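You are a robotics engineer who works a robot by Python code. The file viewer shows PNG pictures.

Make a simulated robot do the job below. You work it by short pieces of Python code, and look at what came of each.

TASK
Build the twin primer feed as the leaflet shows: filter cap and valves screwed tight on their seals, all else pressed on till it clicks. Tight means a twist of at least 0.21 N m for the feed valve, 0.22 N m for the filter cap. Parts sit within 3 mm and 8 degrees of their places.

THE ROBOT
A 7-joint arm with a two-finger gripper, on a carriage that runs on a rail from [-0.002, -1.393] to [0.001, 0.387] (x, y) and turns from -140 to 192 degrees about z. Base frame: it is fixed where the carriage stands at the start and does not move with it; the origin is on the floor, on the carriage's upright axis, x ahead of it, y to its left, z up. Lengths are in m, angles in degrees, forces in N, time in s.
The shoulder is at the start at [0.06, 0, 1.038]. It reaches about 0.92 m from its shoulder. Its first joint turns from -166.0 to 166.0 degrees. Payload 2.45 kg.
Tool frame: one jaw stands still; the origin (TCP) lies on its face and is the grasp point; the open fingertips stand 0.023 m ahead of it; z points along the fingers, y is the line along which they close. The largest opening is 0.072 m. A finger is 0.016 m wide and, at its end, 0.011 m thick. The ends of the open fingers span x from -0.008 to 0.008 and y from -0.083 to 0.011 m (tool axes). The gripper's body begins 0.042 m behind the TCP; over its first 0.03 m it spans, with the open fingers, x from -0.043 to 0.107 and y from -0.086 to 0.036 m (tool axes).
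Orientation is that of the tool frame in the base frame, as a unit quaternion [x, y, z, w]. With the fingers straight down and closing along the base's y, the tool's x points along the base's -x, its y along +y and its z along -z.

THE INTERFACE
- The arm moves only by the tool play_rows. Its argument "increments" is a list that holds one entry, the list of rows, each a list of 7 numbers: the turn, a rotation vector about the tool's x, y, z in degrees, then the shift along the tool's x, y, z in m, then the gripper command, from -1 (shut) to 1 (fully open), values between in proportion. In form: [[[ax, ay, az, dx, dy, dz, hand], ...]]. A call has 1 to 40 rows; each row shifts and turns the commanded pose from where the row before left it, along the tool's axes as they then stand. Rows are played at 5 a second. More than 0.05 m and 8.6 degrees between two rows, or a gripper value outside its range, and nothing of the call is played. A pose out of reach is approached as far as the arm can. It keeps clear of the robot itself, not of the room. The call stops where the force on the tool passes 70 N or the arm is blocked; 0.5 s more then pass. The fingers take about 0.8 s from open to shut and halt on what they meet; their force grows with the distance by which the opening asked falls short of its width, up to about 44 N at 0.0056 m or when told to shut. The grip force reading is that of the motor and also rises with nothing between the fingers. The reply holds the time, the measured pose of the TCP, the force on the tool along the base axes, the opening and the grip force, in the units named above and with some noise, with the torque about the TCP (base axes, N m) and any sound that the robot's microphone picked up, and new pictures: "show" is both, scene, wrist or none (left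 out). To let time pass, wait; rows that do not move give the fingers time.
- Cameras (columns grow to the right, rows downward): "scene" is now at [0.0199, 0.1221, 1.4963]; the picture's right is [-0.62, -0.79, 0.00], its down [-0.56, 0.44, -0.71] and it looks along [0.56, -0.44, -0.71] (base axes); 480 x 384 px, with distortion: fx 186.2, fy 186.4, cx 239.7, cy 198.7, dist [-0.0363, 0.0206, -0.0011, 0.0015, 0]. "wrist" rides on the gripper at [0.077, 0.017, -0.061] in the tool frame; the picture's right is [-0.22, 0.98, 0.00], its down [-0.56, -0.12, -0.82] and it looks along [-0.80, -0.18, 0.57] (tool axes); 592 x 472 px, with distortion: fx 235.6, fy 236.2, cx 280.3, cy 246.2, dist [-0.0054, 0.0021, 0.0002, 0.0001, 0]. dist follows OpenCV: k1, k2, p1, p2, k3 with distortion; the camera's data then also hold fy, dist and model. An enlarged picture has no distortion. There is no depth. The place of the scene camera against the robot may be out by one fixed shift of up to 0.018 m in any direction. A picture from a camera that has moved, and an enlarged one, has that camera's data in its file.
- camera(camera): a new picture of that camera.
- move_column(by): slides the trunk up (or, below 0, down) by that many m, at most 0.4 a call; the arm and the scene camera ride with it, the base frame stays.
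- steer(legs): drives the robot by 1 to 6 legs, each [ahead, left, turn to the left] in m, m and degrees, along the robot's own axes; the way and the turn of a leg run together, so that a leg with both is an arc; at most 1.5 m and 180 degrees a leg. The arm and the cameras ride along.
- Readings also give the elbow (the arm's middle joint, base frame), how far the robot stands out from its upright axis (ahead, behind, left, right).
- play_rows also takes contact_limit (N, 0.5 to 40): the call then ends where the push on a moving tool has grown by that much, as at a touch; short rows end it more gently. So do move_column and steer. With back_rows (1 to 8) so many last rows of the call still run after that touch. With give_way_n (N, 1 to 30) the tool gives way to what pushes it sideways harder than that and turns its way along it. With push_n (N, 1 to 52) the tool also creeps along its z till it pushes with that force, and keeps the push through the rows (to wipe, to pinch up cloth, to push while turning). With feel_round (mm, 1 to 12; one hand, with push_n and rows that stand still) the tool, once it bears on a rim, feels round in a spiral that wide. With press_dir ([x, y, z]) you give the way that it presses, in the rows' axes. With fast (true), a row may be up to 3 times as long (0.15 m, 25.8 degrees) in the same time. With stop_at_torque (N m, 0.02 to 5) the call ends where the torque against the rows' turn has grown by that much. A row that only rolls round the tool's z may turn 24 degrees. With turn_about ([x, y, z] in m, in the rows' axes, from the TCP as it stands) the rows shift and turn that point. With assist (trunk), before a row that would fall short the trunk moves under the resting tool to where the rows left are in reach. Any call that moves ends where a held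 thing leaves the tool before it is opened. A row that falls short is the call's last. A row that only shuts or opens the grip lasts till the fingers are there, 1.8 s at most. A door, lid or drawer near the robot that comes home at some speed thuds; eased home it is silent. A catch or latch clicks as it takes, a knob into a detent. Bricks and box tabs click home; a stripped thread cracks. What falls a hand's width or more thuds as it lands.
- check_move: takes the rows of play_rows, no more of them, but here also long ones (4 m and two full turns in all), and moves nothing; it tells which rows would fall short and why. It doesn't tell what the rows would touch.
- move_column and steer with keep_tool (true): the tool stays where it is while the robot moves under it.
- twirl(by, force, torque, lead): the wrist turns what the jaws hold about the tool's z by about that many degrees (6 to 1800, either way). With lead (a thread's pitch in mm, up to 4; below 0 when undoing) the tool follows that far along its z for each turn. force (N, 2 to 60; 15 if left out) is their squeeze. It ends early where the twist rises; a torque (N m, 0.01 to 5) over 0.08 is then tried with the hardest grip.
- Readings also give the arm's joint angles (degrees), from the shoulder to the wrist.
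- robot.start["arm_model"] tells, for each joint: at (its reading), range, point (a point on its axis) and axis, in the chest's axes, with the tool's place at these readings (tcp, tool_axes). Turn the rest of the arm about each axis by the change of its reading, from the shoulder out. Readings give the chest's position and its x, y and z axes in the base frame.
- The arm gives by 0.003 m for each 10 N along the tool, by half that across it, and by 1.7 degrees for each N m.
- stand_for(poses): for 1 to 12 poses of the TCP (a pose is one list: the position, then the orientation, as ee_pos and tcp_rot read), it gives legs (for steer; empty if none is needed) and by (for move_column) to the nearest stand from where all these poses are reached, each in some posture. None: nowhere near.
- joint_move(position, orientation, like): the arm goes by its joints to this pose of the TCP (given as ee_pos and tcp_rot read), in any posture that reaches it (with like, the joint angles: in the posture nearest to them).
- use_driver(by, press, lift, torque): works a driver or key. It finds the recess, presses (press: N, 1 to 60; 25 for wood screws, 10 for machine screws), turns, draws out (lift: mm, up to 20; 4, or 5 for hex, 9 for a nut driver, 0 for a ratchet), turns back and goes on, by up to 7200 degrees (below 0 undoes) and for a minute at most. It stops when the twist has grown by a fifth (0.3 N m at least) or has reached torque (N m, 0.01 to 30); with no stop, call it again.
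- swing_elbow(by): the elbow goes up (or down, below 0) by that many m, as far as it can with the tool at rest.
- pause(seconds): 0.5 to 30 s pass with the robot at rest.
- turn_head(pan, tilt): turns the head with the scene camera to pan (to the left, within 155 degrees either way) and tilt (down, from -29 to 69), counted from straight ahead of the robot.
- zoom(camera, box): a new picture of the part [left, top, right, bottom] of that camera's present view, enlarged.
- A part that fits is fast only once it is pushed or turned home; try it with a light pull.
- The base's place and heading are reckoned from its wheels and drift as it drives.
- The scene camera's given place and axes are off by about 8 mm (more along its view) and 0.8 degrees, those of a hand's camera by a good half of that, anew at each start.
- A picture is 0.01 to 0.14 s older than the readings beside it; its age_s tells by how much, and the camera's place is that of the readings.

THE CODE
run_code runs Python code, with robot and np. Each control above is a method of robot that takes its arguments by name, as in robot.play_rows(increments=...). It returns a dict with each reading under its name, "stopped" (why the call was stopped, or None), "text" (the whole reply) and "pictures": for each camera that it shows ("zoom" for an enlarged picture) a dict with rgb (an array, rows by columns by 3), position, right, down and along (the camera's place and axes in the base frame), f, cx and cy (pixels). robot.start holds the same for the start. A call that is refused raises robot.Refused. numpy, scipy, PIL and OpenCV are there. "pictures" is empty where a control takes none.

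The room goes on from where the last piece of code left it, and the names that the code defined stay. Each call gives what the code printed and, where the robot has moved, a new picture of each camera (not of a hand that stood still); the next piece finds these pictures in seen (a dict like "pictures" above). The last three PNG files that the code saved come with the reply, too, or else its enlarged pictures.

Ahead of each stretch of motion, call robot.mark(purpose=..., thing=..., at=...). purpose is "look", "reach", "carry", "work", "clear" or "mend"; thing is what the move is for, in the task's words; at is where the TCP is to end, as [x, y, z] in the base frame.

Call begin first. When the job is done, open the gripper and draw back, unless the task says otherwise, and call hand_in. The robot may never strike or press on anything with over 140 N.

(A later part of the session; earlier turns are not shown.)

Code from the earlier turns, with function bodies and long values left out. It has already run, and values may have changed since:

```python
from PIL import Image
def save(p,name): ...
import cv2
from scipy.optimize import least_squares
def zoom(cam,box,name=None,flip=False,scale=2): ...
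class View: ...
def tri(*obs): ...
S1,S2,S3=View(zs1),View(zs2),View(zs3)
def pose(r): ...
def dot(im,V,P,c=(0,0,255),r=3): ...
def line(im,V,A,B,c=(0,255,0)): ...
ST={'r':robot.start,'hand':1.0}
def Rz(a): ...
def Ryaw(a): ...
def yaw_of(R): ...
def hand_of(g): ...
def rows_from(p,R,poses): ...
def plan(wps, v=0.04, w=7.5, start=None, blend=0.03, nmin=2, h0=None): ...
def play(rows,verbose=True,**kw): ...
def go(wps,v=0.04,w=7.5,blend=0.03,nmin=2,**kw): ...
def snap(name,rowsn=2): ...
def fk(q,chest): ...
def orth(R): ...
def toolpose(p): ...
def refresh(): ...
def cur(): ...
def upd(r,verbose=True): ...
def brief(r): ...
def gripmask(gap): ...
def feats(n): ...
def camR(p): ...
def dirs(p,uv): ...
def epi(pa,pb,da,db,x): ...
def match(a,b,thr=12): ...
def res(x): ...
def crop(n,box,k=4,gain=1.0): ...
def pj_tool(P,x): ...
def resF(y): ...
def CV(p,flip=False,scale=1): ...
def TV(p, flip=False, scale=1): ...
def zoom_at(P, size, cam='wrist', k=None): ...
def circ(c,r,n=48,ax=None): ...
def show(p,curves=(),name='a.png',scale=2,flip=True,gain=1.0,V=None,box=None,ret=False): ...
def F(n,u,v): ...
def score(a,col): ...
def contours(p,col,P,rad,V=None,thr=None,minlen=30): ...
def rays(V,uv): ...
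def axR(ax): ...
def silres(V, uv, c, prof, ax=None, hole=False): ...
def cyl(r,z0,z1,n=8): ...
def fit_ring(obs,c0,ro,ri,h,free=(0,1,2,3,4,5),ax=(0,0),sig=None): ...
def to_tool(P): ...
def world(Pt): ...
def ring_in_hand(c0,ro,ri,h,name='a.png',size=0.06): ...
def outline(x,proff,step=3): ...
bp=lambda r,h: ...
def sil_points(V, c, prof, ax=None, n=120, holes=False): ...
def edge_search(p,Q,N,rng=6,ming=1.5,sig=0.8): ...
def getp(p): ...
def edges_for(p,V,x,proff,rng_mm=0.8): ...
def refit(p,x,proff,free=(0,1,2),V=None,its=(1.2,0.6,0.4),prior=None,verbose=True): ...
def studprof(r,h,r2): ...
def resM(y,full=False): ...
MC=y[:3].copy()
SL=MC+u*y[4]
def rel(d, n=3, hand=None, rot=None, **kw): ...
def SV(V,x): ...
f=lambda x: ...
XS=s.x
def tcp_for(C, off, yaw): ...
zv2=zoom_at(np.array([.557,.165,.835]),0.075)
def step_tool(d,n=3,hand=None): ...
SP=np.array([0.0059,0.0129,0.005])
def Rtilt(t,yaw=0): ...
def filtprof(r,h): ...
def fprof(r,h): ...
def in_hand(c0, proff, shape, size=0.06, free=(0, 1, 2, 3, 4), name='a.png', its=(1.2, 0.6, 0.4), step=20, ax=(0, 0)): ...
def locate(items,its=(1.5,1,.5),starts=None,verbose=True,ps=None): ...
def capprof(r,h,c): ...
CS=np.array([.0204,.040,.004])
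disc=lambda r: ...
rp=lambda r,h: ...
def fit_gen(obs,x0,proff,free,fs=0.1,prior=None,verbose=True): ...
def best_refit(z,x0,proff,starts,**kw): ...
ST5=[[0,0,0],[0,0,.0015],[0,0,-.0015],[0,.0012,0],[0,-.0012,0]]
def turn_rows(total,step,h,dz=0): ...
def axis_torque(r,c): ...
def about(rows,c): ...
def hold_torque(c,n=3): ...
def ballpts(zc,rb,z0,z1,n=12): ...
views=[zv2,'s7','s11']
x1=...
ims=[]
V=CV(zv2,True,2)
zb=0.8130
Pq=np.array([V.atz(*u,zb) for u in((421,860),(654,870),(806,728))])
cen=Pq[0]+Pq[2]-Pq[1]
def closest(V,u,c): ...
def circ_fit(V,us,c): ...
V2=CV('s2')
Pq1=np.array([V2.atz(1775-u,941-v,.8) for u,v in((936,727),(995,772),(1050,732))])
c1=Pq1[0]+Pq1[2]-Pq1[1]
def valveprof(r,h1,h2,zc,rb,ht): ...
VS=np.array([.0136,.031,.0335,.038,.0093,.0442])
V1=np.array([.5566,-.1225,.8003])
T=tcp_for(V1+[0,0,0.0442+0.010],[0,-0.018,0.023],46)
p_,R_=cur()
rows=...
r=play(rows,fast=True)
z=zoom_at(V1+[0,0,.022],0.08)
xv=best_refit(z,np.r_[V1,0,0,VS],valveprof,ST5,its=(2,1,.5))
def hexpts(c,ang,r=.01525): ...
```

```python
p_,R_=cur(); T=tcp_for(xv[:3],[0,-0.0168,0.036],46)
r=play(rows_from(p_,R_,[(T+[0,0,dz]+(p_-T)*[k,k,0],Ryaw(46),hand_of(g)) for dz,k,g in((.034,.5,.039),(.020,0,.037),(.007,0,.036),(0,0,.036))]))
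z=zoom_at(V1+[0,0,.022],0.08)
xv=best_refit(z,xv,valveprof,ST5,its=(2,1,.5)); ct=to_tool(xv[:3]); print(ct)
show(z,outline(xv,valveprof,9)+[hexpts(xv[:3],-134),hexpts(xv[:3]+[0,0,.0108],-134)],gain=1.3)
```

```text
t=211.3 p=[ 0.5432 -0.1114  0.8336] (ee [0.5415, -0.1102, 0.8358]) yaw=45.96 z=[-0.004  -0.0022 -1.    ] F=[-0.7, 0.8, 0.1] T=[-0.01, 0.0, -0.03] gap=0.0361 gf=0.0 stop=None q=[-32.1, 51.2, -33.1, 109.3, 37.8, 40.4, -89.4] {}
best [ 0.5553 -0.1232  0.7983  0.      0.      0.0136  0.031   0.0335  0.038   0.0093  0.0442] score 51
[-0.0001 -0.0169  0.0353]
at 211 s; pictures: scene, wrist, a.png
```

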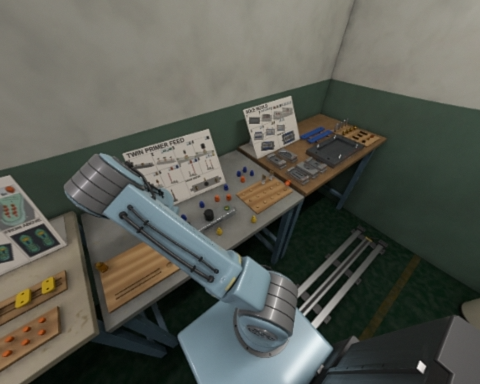

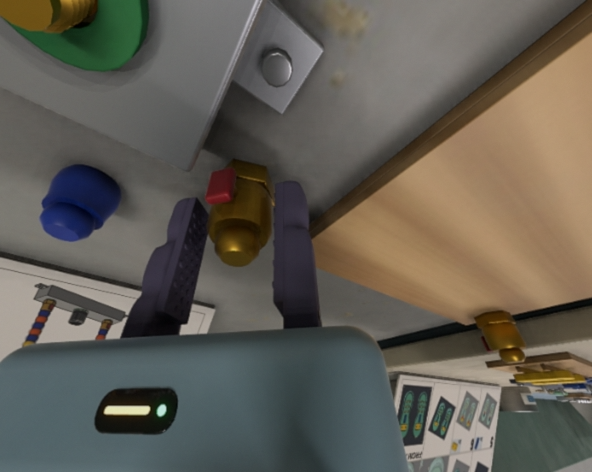

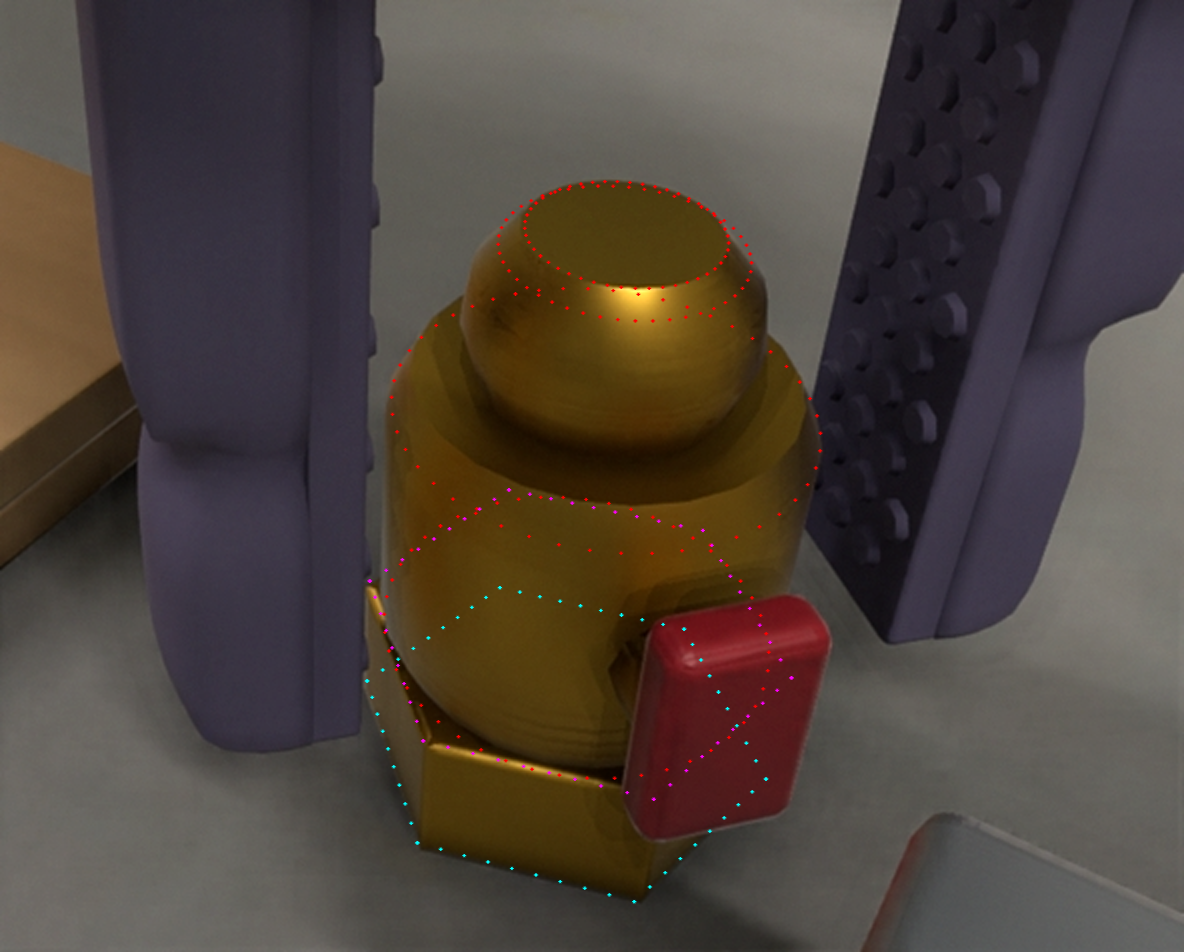

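```python
hc=hand_of(.0215)
r=play([[0,0,0,0,-0.0017,-0.0003,hand_of(.032)],[0,0,0,0,-0.0016,-0.0003,hand_of(.028)],[0,0,0,0,0,0,hc],[0,0,0,0,0,0,hc],[0,0,0,0,0,0,hc]])
held,xh=in_hand([0,-0.0135,0.036],valveprof,VS,size=.08,free=(0,1,2),step=9); print(held)
if r['grasp_force']>10 and abs(held[0])<.003:
    T=tcp_for(SL+[0,0,0.013+0.022],held,0)
    robot.mark(purpose='carry',thing='first feed valve onto the left stud',at=list(tcp_for(SL+[0,0,.009],held,0)))
    p_,R_=cur()
    go([(p_+[0,0,0.078],Ryaw(40)),(T+[0,0,0.008],Ryaw(0)),(T,Ryaw(0))],blend=0.025)
    held,xh=in_hand(held,valveprof,VS,size=.08,free=(0,1,2),step=9); print(held)
    dl,ps=locate([(SL,studprof,SP,.05)])
    show(ps[0],outline(np.r_[SL+dl,0,0,SP],studprof,20),name='b.png'); print(world(held)-SL-dl)
```

```text
t=212.5 p=[ 0.5459 -0.1125  0.8354] (ee [0.5456, -0.112, 0.8368]) yaw=46.06 z=[-0.003  -0.0026 -1.    ] F=[0.4, -0.4, 0.1] T=[-0.01, -0.01, -0.03] gap=0.0266 gf=41.0 stop=None q=[-31.9, 51.2, -33.3, 108.9, 37.4, 40.7, -89.4] {'mean force': [-0.07, 0.23, 0.11]}
fit [ 0.0002 -0.0138 -0.0368  0.      0.      0.0136  0.031   0.0335  0.038   0.0093  0.0442] med res mm 0.087 inl 0.68 score 39
[-0.0002 -0.0138  0.0368]
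t=214.9 p=[ 0.504  -0.1664  0.91  ] (ee [0.503, -0.1663, 0.9092]) yaw=-0.06 z=[ 0.005  0.001 -1.   ] F=[-0.2, 0.3, -1.2] T=[0.03, 0.05, 0.02] gap=0.0266 gf=41.5 stop=None q=[-39.8, 45.4, -52.1, 118.2, 40.6, 51.4, -60.6] {}
fit [-0.0005 -0.0135 -0.0364  0.      0.      0.0136  0.031   0.0335  0.038   0.0093  0.0442] med res mm 0.085 inl 0.82 score 39
[ 0.0005 -0.0135  0.0364]
shift [ 0.003  -0.0015 -0.0041] med 0.112 inl 0.62 score 53
[-0.0032  0.0012  0.0424]
at 215 s; pictures: scene, wrist, a.png, b.png
```

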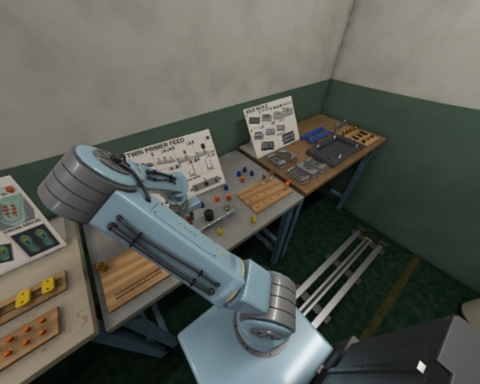

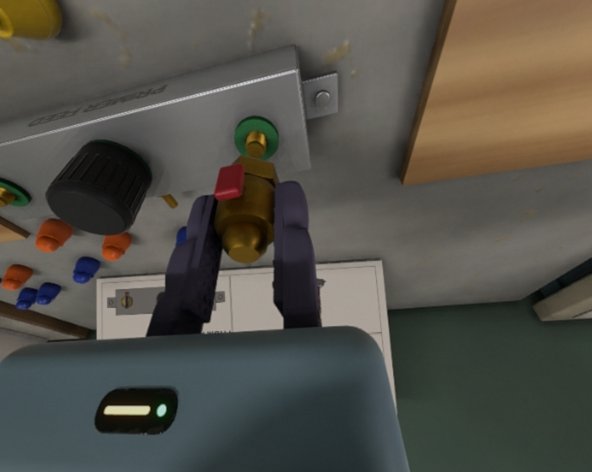

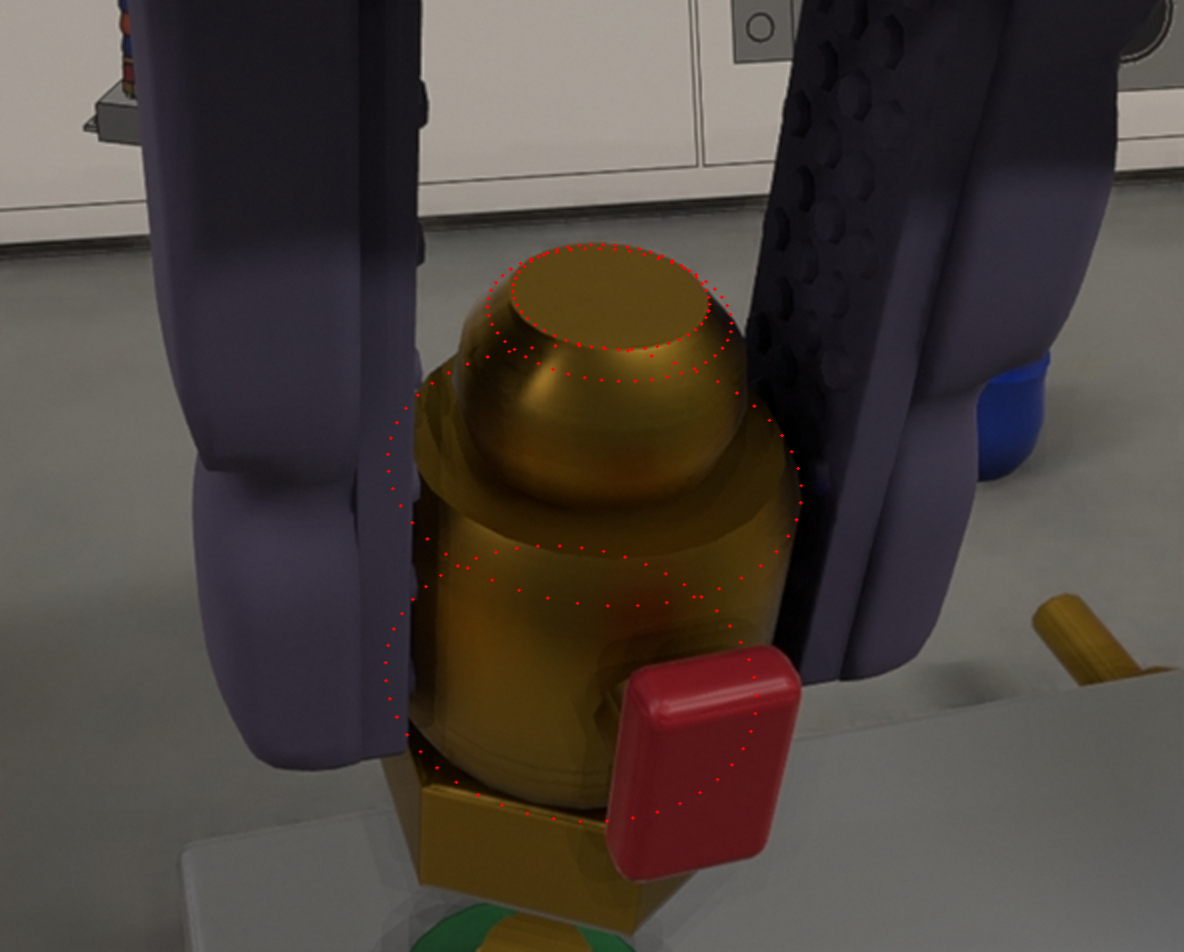

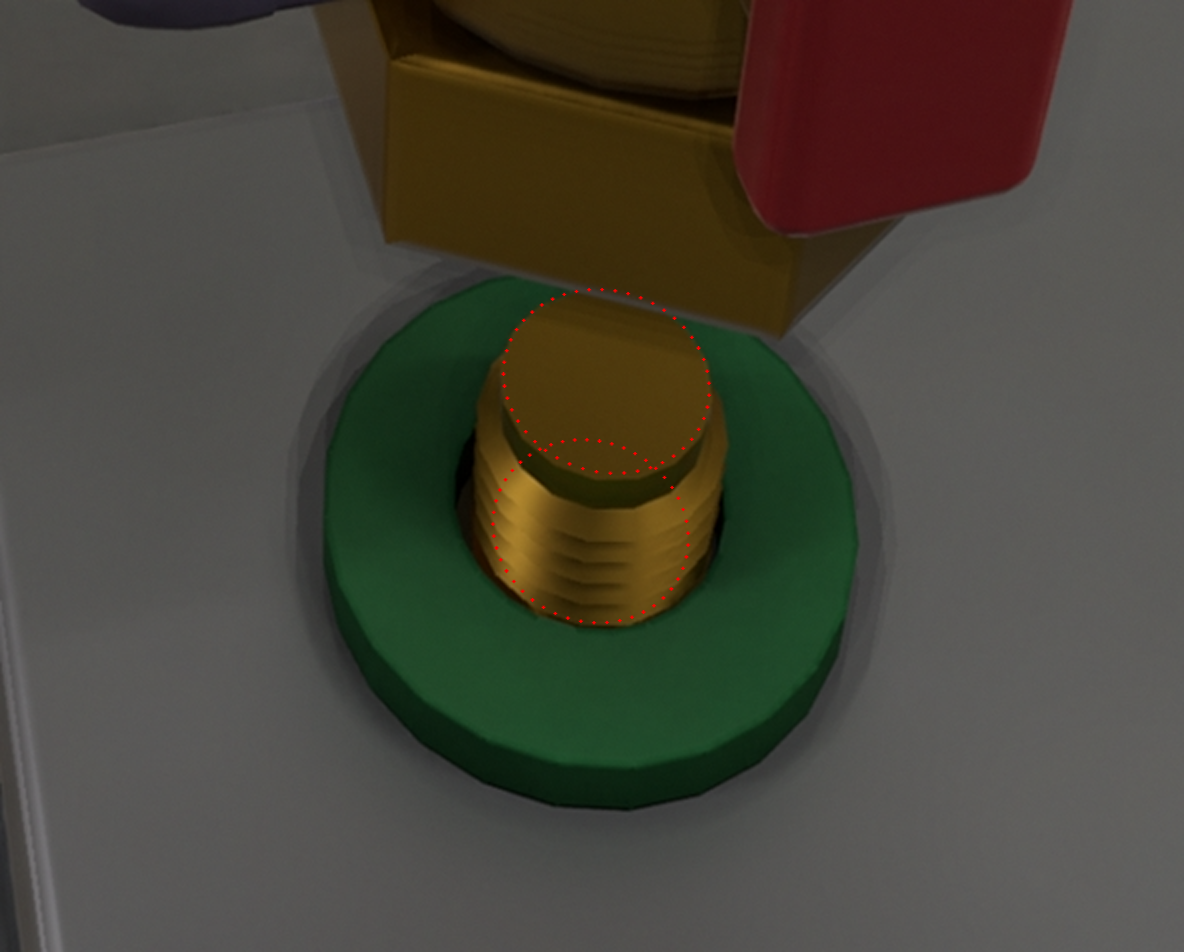

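```python
def find_stud(S,z=None):
    e0=(cur()[0]-np.array(ST['r']['ee_pos']))*.7
    z=z or zoom_at(S+[0,0,.005],0.05)
    xr=best_refit(z,np.r_[S+e0,0,0,.0127,.0038],rp,ST5+[[.0012,0,0],[-.0012,0,0]],its=(1.5,.7,.4))
    top=np.r_[xr[:3]+[0,0,.0129],0,0,.00495]
    xt=best_refit(z,top,disc,[[0,0,0],[.0006,0,0],[-.0006,0,0],[0,.0006,0],[0,-.0006,0]],free=(0,1),its=(.7,.4))
    c=xt[:3]-[0,0,.0129]; print('stud shift',c-S,'seal rel stud',xr[:3]-c)
    return c,xr,z
cS,xr,z=find_stud(SL); sealoffL=xr[:3]-cS
show(z,[circ(cS+[0,0,.0129],.005),circ(xr[:3],.0127),circ(xr[:3]+[0,0,.0038],.0127),hexpts(world(held),180)])
print(world(held)-cS)
```

```text
best [ 0.5023 -0.1789  0.8379  0.      0.      0.0127  0.0038] score 98
best [ 0.5024 -0.1792  0.8508  0.      0.      0.005 ] score 69
stud shift [-0.0013  0.0003  0.0027] seal rel stud [-0.0001  0.0003  0.    ]
[ 0.0012 -0.0006  0.0357]
at 215 s; pictures: a.png
```

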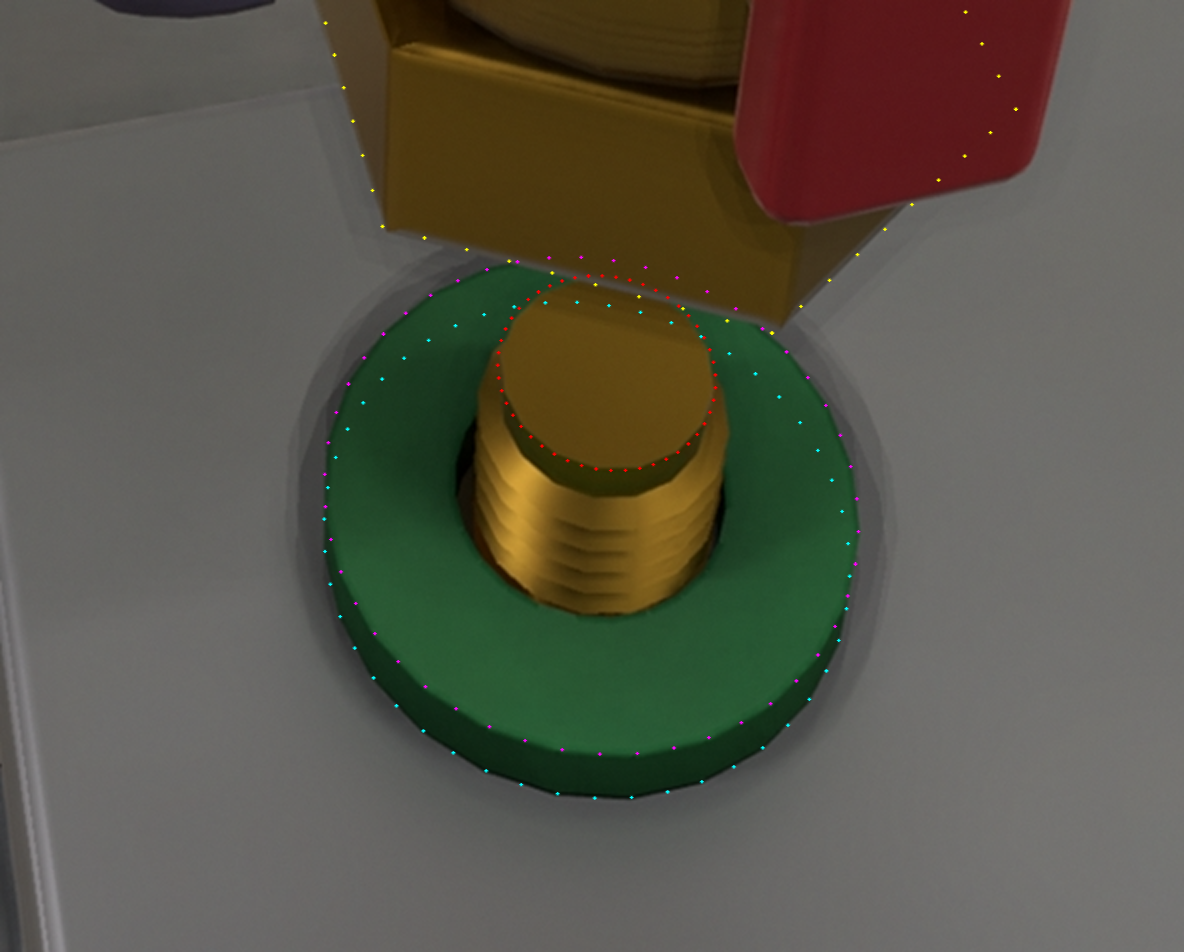

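```python
def find_seal(S,z=None):
    e0=(cur()[0]-np.array(ST['r']['ee_pos']))*.7
    z=z or zoom_at(S+[0,0,.005],0.05)
    xr=best_refit(z,np.r_[S+e0,0,0,.0129,.0038],rp,ST5+[[.0012,0,0],[-.0012,0,0]],its=(1.5,.7,.4)); return xr,z
def find_stud(S,z=None):
    xr,z=find_seal(S,z)
    top=np.r_[xr[:3]+[0,0,.0129],0,0,.00495]
    xt=best_refit(z,top,disc,[[0,0,0],[.0006,0,0],[-.0006,0,0],[0,.0006,0],[0,-.0006,0]],free=(0,1),its=(.7,.4))
    c=xt[:3]-[0,0,.0129]; print('stud shift',c-S,'seal rel stud',xr[:3]-c)
    return c,xr,z
cS,xr,z=find_stud(SL,z); sealoffL=xr[:3]-cS
dl,_=locate([(MC+[0,0,.0038],capprof,CS,.085)])
d=cS+[0,0,.016]-world(held); print(d)
rel(d,3,rot=Ryaw(0))
xr,z=find_seal(SL); cS=xr[:3]-sealoffL; print(cS-SL,world(held)-cS)
show(z,[circ(xr[:3],.0129),circ(xr[:3]+[0,0,.0038],.0129),hexpts(world(held),180)])
```

```text
best [ 0.5034 -0.1794  0.8359  0.      0.      0.0129  0.0038] score 97
best [ 0.5035 -0.1797  0.8488  0.      0.      0.005 ] score 100
stud shift [-0.0002 -0.0002  0.0008] seal rel stud [-0.0001  0.0003  0.    ]
shift [-0.0005  0.0006  0.0013] med 0.076 inl 0.77 score 67
[-0.0001  0.0001 -0.0216]
t=215.9 p=[ 0.504  -0.1663  0.8867] (ee [0.5035, -0.1657, 0.8872]) yaw=0.13 z=[ 0.002   0.0015 -1.    ] F=[0.2, -0.2, -1.2] T=[0.0, 0.02, 0.01] gap=0.0266 gf=41.3 stop=None q=[-37.9, 47.5, -49.3, 118.6, 44.6, 48.6, -62.3] {}
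best [ 0.5032 -0.1787  0.8357  0.      0.      0.0129  0.0038] score 74
[-0.0004  0.0005  0.0005] [ 0.0002 -0.0008  0.0146]
at 216 s; pictures: scene, wrist, a.png
```

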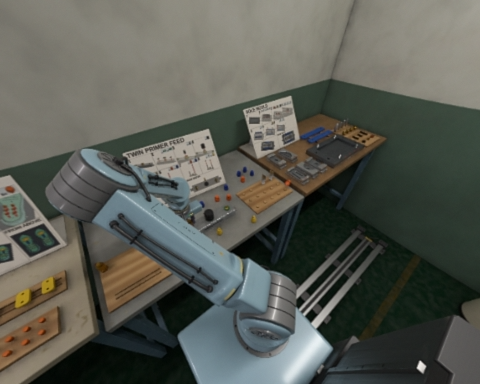

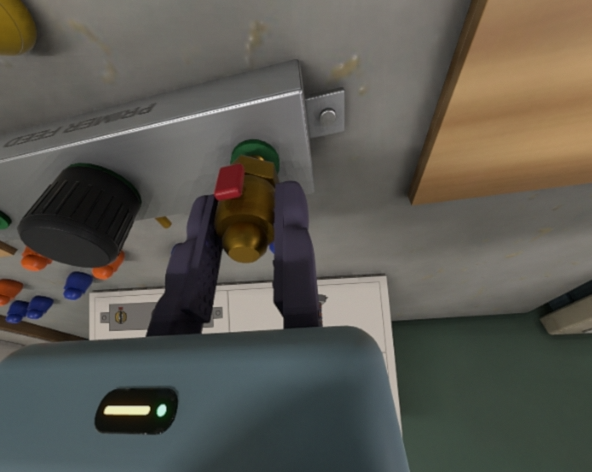

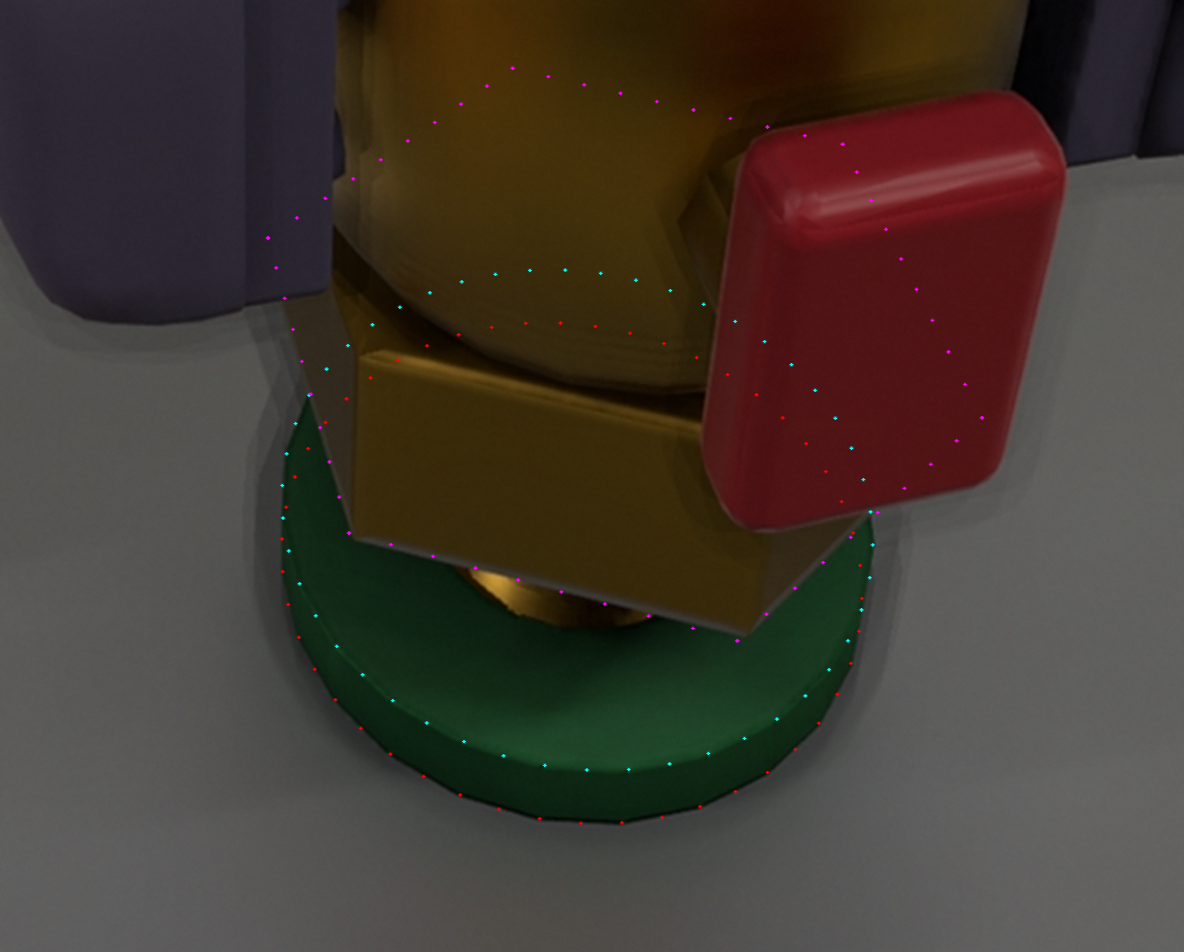

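```python
p_,R_=cur()
zs=[-0.0008,-0.0025,-0.005,-0.0075,-0.010,-0.012]
rows=rows_from(p_,R_,[(p_+[-0.0002,0.0008,z],R_,ST['hand']) for z in zs])
r=play(rows,contact_limit=6)
xr,z=find_seal(SL); cS=xr[:3]-sealoffL; print(cS-SL,world(held)-cS)
show(z,[circ(xr[:3],.0129),circ(xr[:3]+[0,0,.0038],.0129),hexpts(world(held),180)])
```

```text
t=217.6 p=[ 0.5035 -0.166   0.8828] (ee [0.5026, -0.1656, 0.8821]) yaw=0.06 z=[ 0.0023  0.0026 -1.    ] F=[0.2, 0.1, 1.7] T=[0.01, 0.04, -0.01] gap=0.0266 gf=40.6 stop=stopped in row 6: the force on the tool changed by as much as was asked; the commanded pose now lies on the row's line, as far along as the tool got q=[-37.6, 47.8, -48.7, 118.8, 45.3, 48.0, -62.4] {'stopped in row 6': "the force on the tool changed by as much as was asked; the commanded pose now lies on the row's line, as far along as the tool got"}
best [ 0.5036 -0.1792  0.8363  0.      0.      0.0129  0.0038] score 63
[-0.     -0.      0.0011] [-0.0007  0.0002  0.0101]
at 218 s; pictures: scene, wrist, a.png
```

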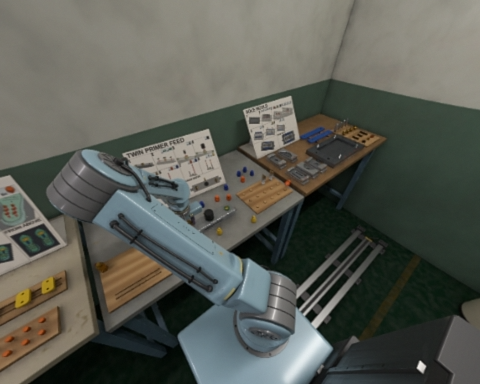

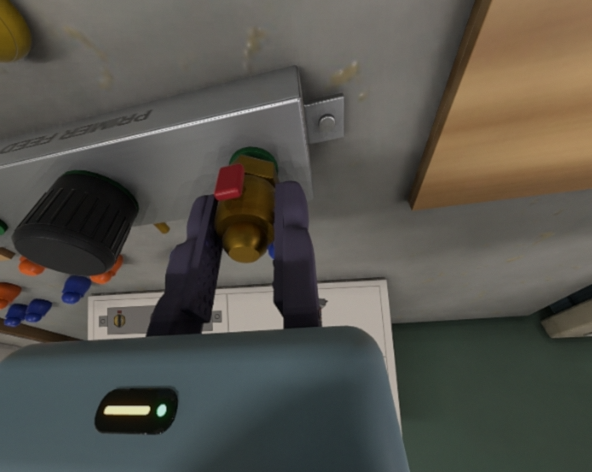

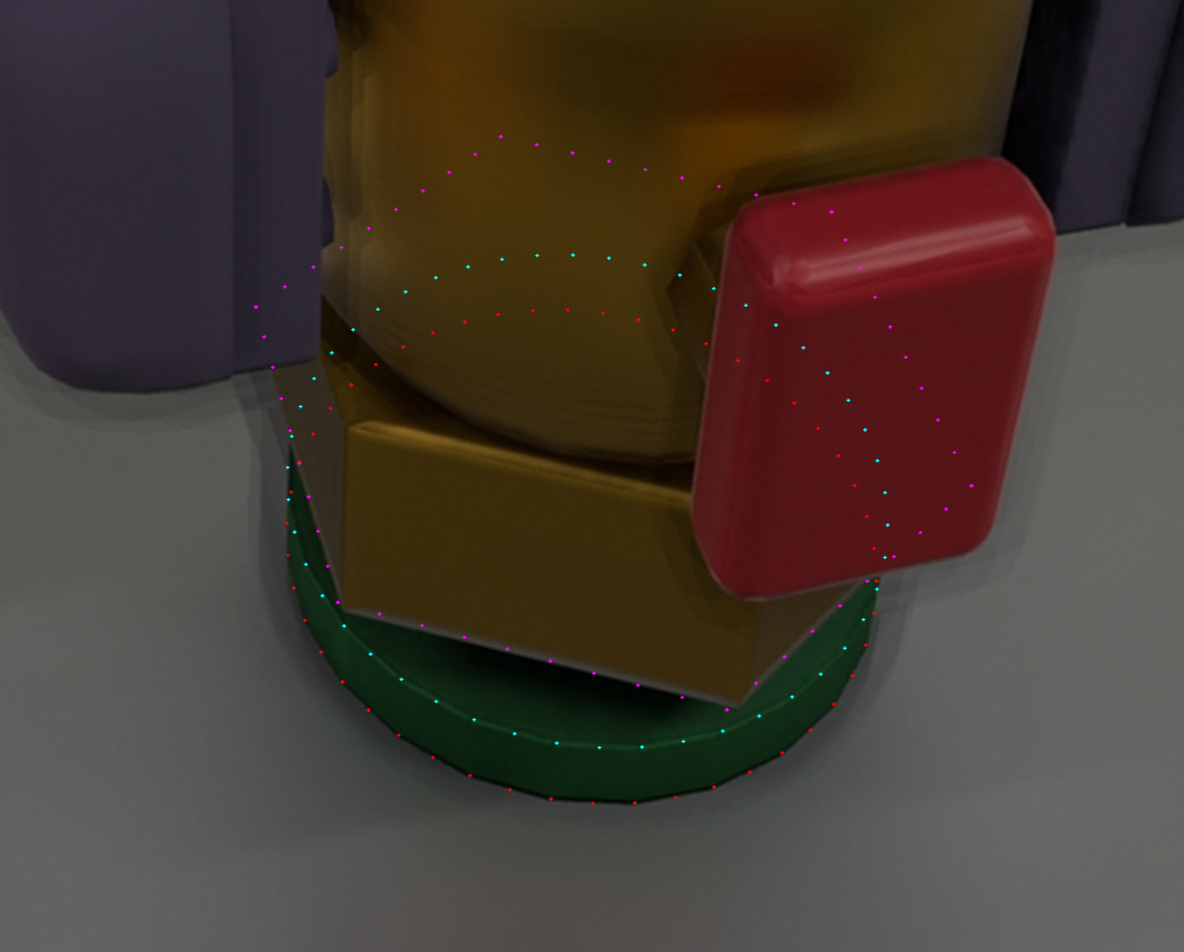

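```python
robot.mark(purpose='work',thing='screw the first feed valve tight',at=list(tcp_for(SL+[0,0,.004],held,-120)))
z0=(cur()[0][2]+r['ee_pos'][2])/2; TURN=0; y0=yaw_of(cur()[1])
r=play(turn_rows(120,8.4,hc),push_n=6,stop_at_torque=0.15,turn_about=[float(held[0]),float(held[1]),0])
TURN+=(y0-yaw_of(cur()[1]))%360
print(r['elbow'],'turn',TURN,'dz',(cur()[0][2]+r['ee_pos'][2])/2-z0,'axis torque',axis_torque(r,held))
xr,z=find_seal(SL+sealoffL); cS=xr[:3]-sealoffL; print(cS-SL,world(held)-cS)
show(z,[circ(xr[:3],.0129),circ(xr[:3]+[0,0,.0038],.0129),hexpts(world(held),180+yaw_of(cur()[1]))])
```

```text
t=221.6 p=[ 0.5153 -0.1864  0.8806] (ee [0.5131, -0.185, 0.8822]) yaw=-120.16 z=[ 0.0006  0.0034 -1.    ] F=[-0.3, 1.0, 4.2] T=[-0.11, -0.07, 0.01] gap=0.0266 gf=41.3 stop=None q=[-45.7, 65.2, -71.2, 116.4, 53.3, 74.8, 36.3] {}
[0.3492, 0.0585, 1.1998] turn 120.21633855863033 dz -0.0010795642890780721 axis torque 0.019155269691775313
best [ 0.5031 -0.1792  0.8346  0.      0.      0.0129  0.0038] score 58
[-0.0005 -0.     -0.0006] [0.0007 0.0006 0.0096]
at 222 s; pictures: scene, wrist, a.png
```

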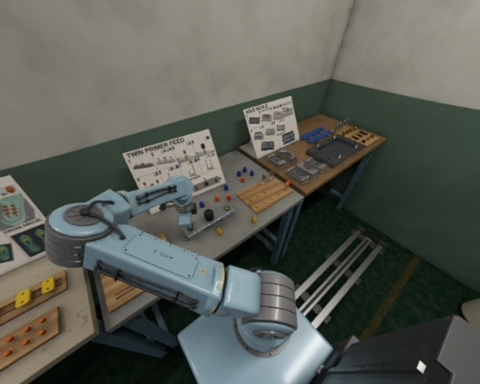

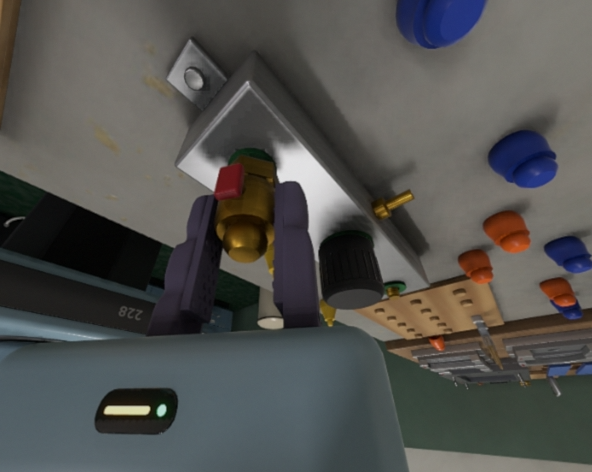

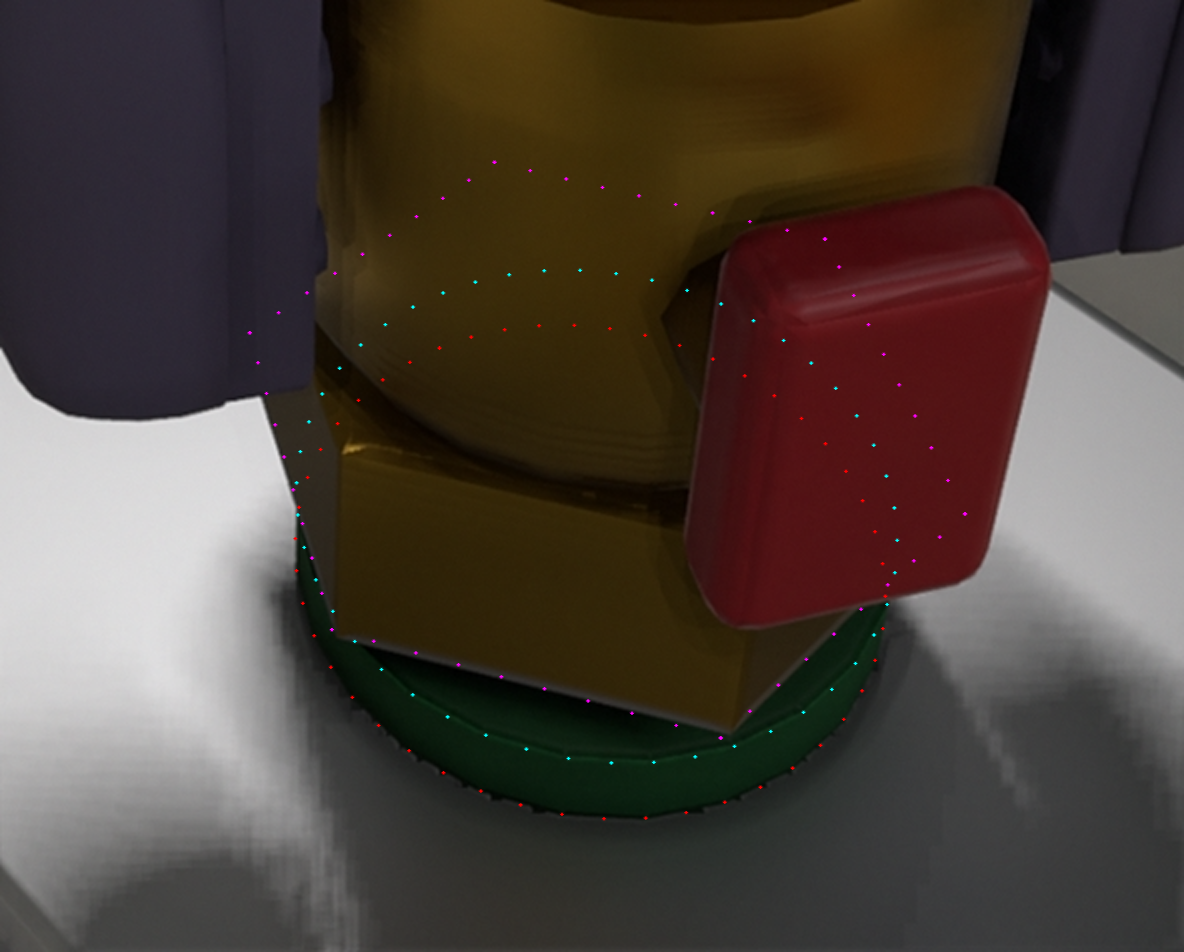

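```python
def wind_back(S,hz,ang=180,name='a.png'):
    # open clear of the handle, turn back about the valve's axis, and look
    ho=hand_of(.058); c=np.array([held[0],held[1]-0.0155,0])
    rows=[[0,0,0,0,0.004,-0.0008,hand_of(.036)],[0,0,0,0,0.006,-0.0005,hand_of(.048)],[0,0,0,0,0.0055,0,ho]]+about(turn_rows(-ang,20,ho),c)
    r=play(rows,fast=True)
    z=zoom_at(S+[0,0,hz+.022],0.08); e0=(cur()[0]-np.array(ST['r']['ee_pos']))*.7
    xv=best_refit(z,np.r_[S+[0,0,hz]+e0,0,0,VS],valveprof,ST5,its=(2,1,.5)); print('valve in tool',to_tool(xv[:3]),'rel stud',xv[:3]-S-e0)
    if name: show(z,outline(xv,valveprof,9),gain=1.3,name=name)
    return xv
def regrip(xv,gap=.0250):
    global held
    p_,R_=cur(); yw=yaw_of(R_); held=np.array([0,-0.0137,0.0365]); T=tcp_for(xv[:3],held,yw); hc=hand_of(gap)
    assert np.linalg.norm(T-p_)<0.02
    return play(rows_from(p_,R_,[(p_+(T-p_)*.35,Ryaw(yw),hand_of(.047)),(p_+(T-p_)*.8,Ryaw(yw),hand_of(.035)),(T,Ryaw(yw),hand_of(.029)),(T,Ryaw(yw),hc),(T,Ryaw(yw),hc)]))
def stroke(ang=180,step=8.4,stop=0.15,push=4):
    global TURN
    y0=yaw_of(cur()[1]); z0=(cur()[0][2]+ST['r']['ee_pos'][2])/2
    r=play(turn_rows(ang,step,ST['hand']),push_n=push,stop_at_torque=stop,turn_about=[float(held[0]),float(held[1]),0])
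    TURN+=(y0-yaw_of(cur()[1])+20)%360-20
    print(r['elbow'],'turn',round(TURN,1),'dz',round((cur()[0][2]+r['ee_pos'][2])/2-z0,4),'axis torque',round(axis_torque(r,held),3)); return r
xv=wind_back(SL,0.0095)
```

```text
t=224.6 p=[ 0.4776 -0.1633  0.8811] (ee [0.4767, -0.1635, 0.8806]) yaw=60.25 z=[-0.0039  0.0029 -1.    ] F=[-0.7, -0.5, -0.7] T=[0.01, 0.02, -0.01] gap=0.0575 gf=0.0 stop=None q=[-23.3, 38.0, -26.7, 123.6, 30.4, 31.0, -101.7] {}
best [ 0.5026 -0.1781  0.845   0.      0.      0.0136  0.031   0.0335  0.038   0.0093  0.0442] score 66
valve in tool [ 0.0005 -0.0293  0.0359] rel stud [-0.0017  0.0012  0.0095]
at 225 s; pictures: scene, wrist, a.png
```

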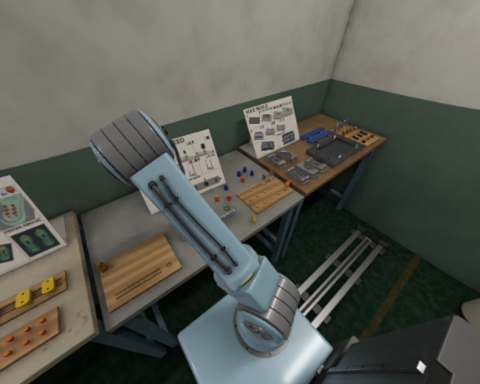

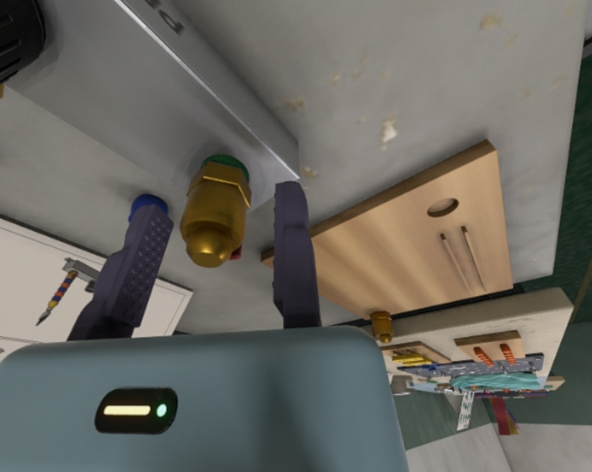

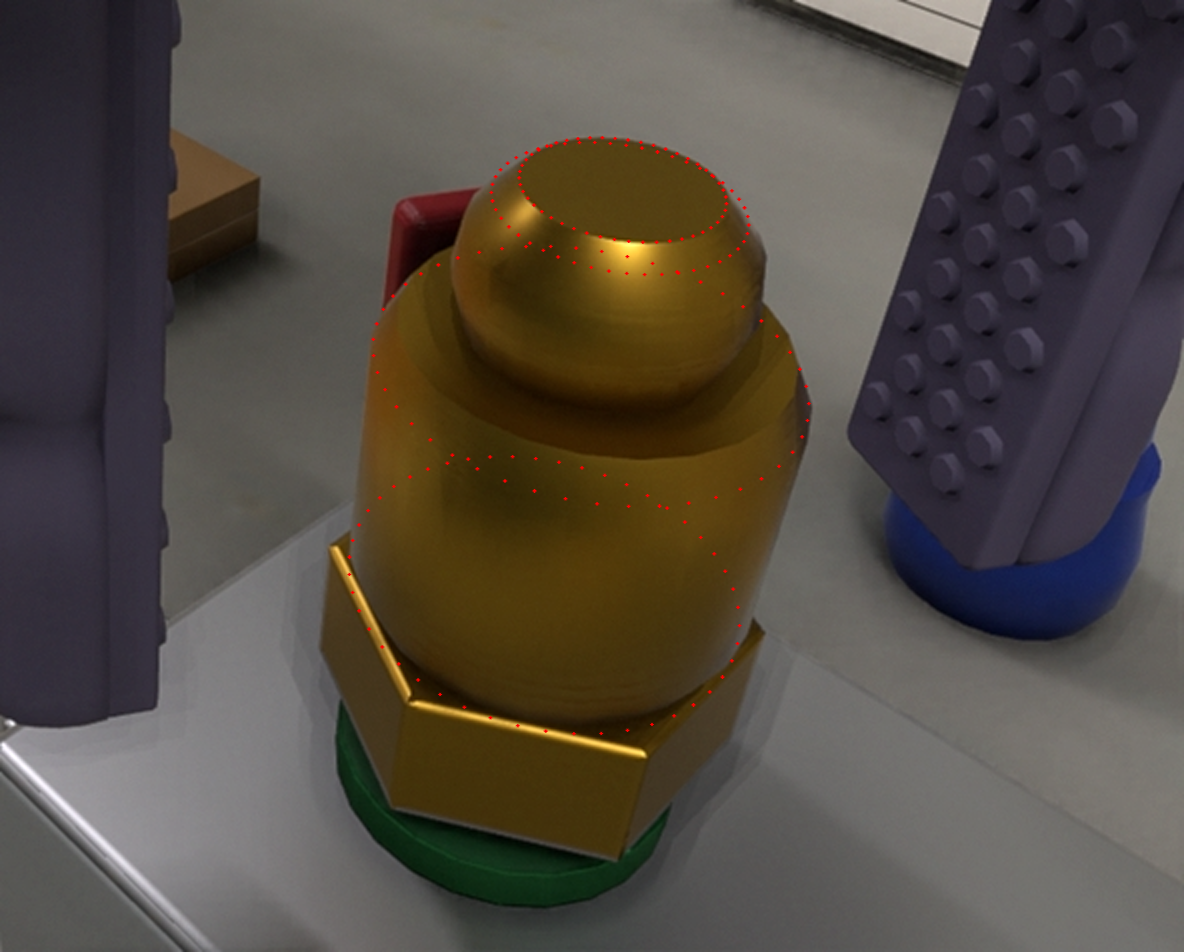

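```python
r=regrip(xv); r=stroke()
if not r['stopped']:
    xv=wind_back(SL,0.0085); r=regrip(xv); r=stroke()
xr,z=find_seal(SL+sealoffL); cS=xr[:3]-sealoffL; print(cS-SL,world(held)-cS)
show(z,[circ(xr[:3],.0129),circ(xr[:3]+[0,0,.0038],.0129),hexpts(world(held),180+yaw_of(cur()[1]))],name='b.png')
```

```text
t=226.0 p=[ 0.492  -0.1723  0.8815] (ee [0.4907, -0.1719, 0.8807]) yaw=60.18 z=[-0.0009  0.0033 -1.    ] F=[1.3, -0.6, 0.4] T=[0.01, 0.01, -0.02] gap=0.0273 gf=19.7 stop=None q=[-22.1, 39.0, -26.9, 121.0, 29.0, 32.8, -102.0] {'mean force': [0.03, -0.61, 0.55]}
t=231.9 p=[ 0.5145 -0.1861  0.8803] (ee [0.5144, -0.1861, 0.8811]) yaw=-119.81 z=[ 0.0009 -0.0042 -1.    ] F=[-0.5, -2.3, 2.3] T=[-0.01, -0.04, 0.07] gap=0.0273 gf=19.2 stop=None q=[-44.2, 61.6, -66.9, 116.4, 52.4, 68.6, 39.9] {}
[0.3471, 0.0446, 1.219] turn 300.2 dz -0.0004 axis torque 0.039
t=235.0 p=[ 0.4784 -0.1654  0.8805] (ee [0.4759, -0.1643, 0.8811]) yaw=60.37 z=[ 0.     -0.0019 -1.    ] F=[0.1, -0.2, 0.6] T=[0.03, 0.01, -0.01] gap=0.0581 gf=0.0 stop=None q=[-18.3, 36.7, -20.1, 123.6, 22.8, 28.0, -93.3] {}
best [ 0.5028 -0.18    0.8447  0.      0.      0.0136  0.031   0.0335  0.038   0.0093  0.0442] score 62
valve in tool [ 0.0006 -0.0284  0.0358] rel stud [-0.0027  0.0003  0.01  ]
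t=236.4 p=[ 0.492  -0.1731  0.8816] (ee [0.4918, -0.1719, 0.8803]) yaw=59.85 z=[ 0.0042 -0.0023 -1.    ] F=[1.2, -0.4, -0.2] T=[-0.02, 0.05, 0.03] gap=0.027 gf=19.4 stop=None q=[-17.4, 37.7, -20.5, 121.2, 21.7, 29.7, -93.4] {'mean force': [0.14, -0.95, 0.01]}
t=243.0 p=[ 0.5153 -0.1864  0.8803] (ee [0.5145, -0.1854, 0.8801]) yaw=-120.01 z=[ 0.0017  0.002  -1.    ] F=[1.1, -1.3, 2.5] T=[-0.07, 0.12, 0.03] gap=0.027 gf=19.1 stop=None q=[-42.2, 58.2, -62.7, 116.5, 51.5, 63.6, 43.1] {}
[0.3464, 0.0303, 1.2383] turn 480.1 dz -0.0007 axis torque 0.022
best [ 0.5037 -0.1789  0.8376  0.      0.      0.0129  0.0038] score 55
[0.     0.0003 0.0024] [-0.0003 -0.0002  0.0062]
at 243 s; pictures: scene, wrist, a.png, b.png
```

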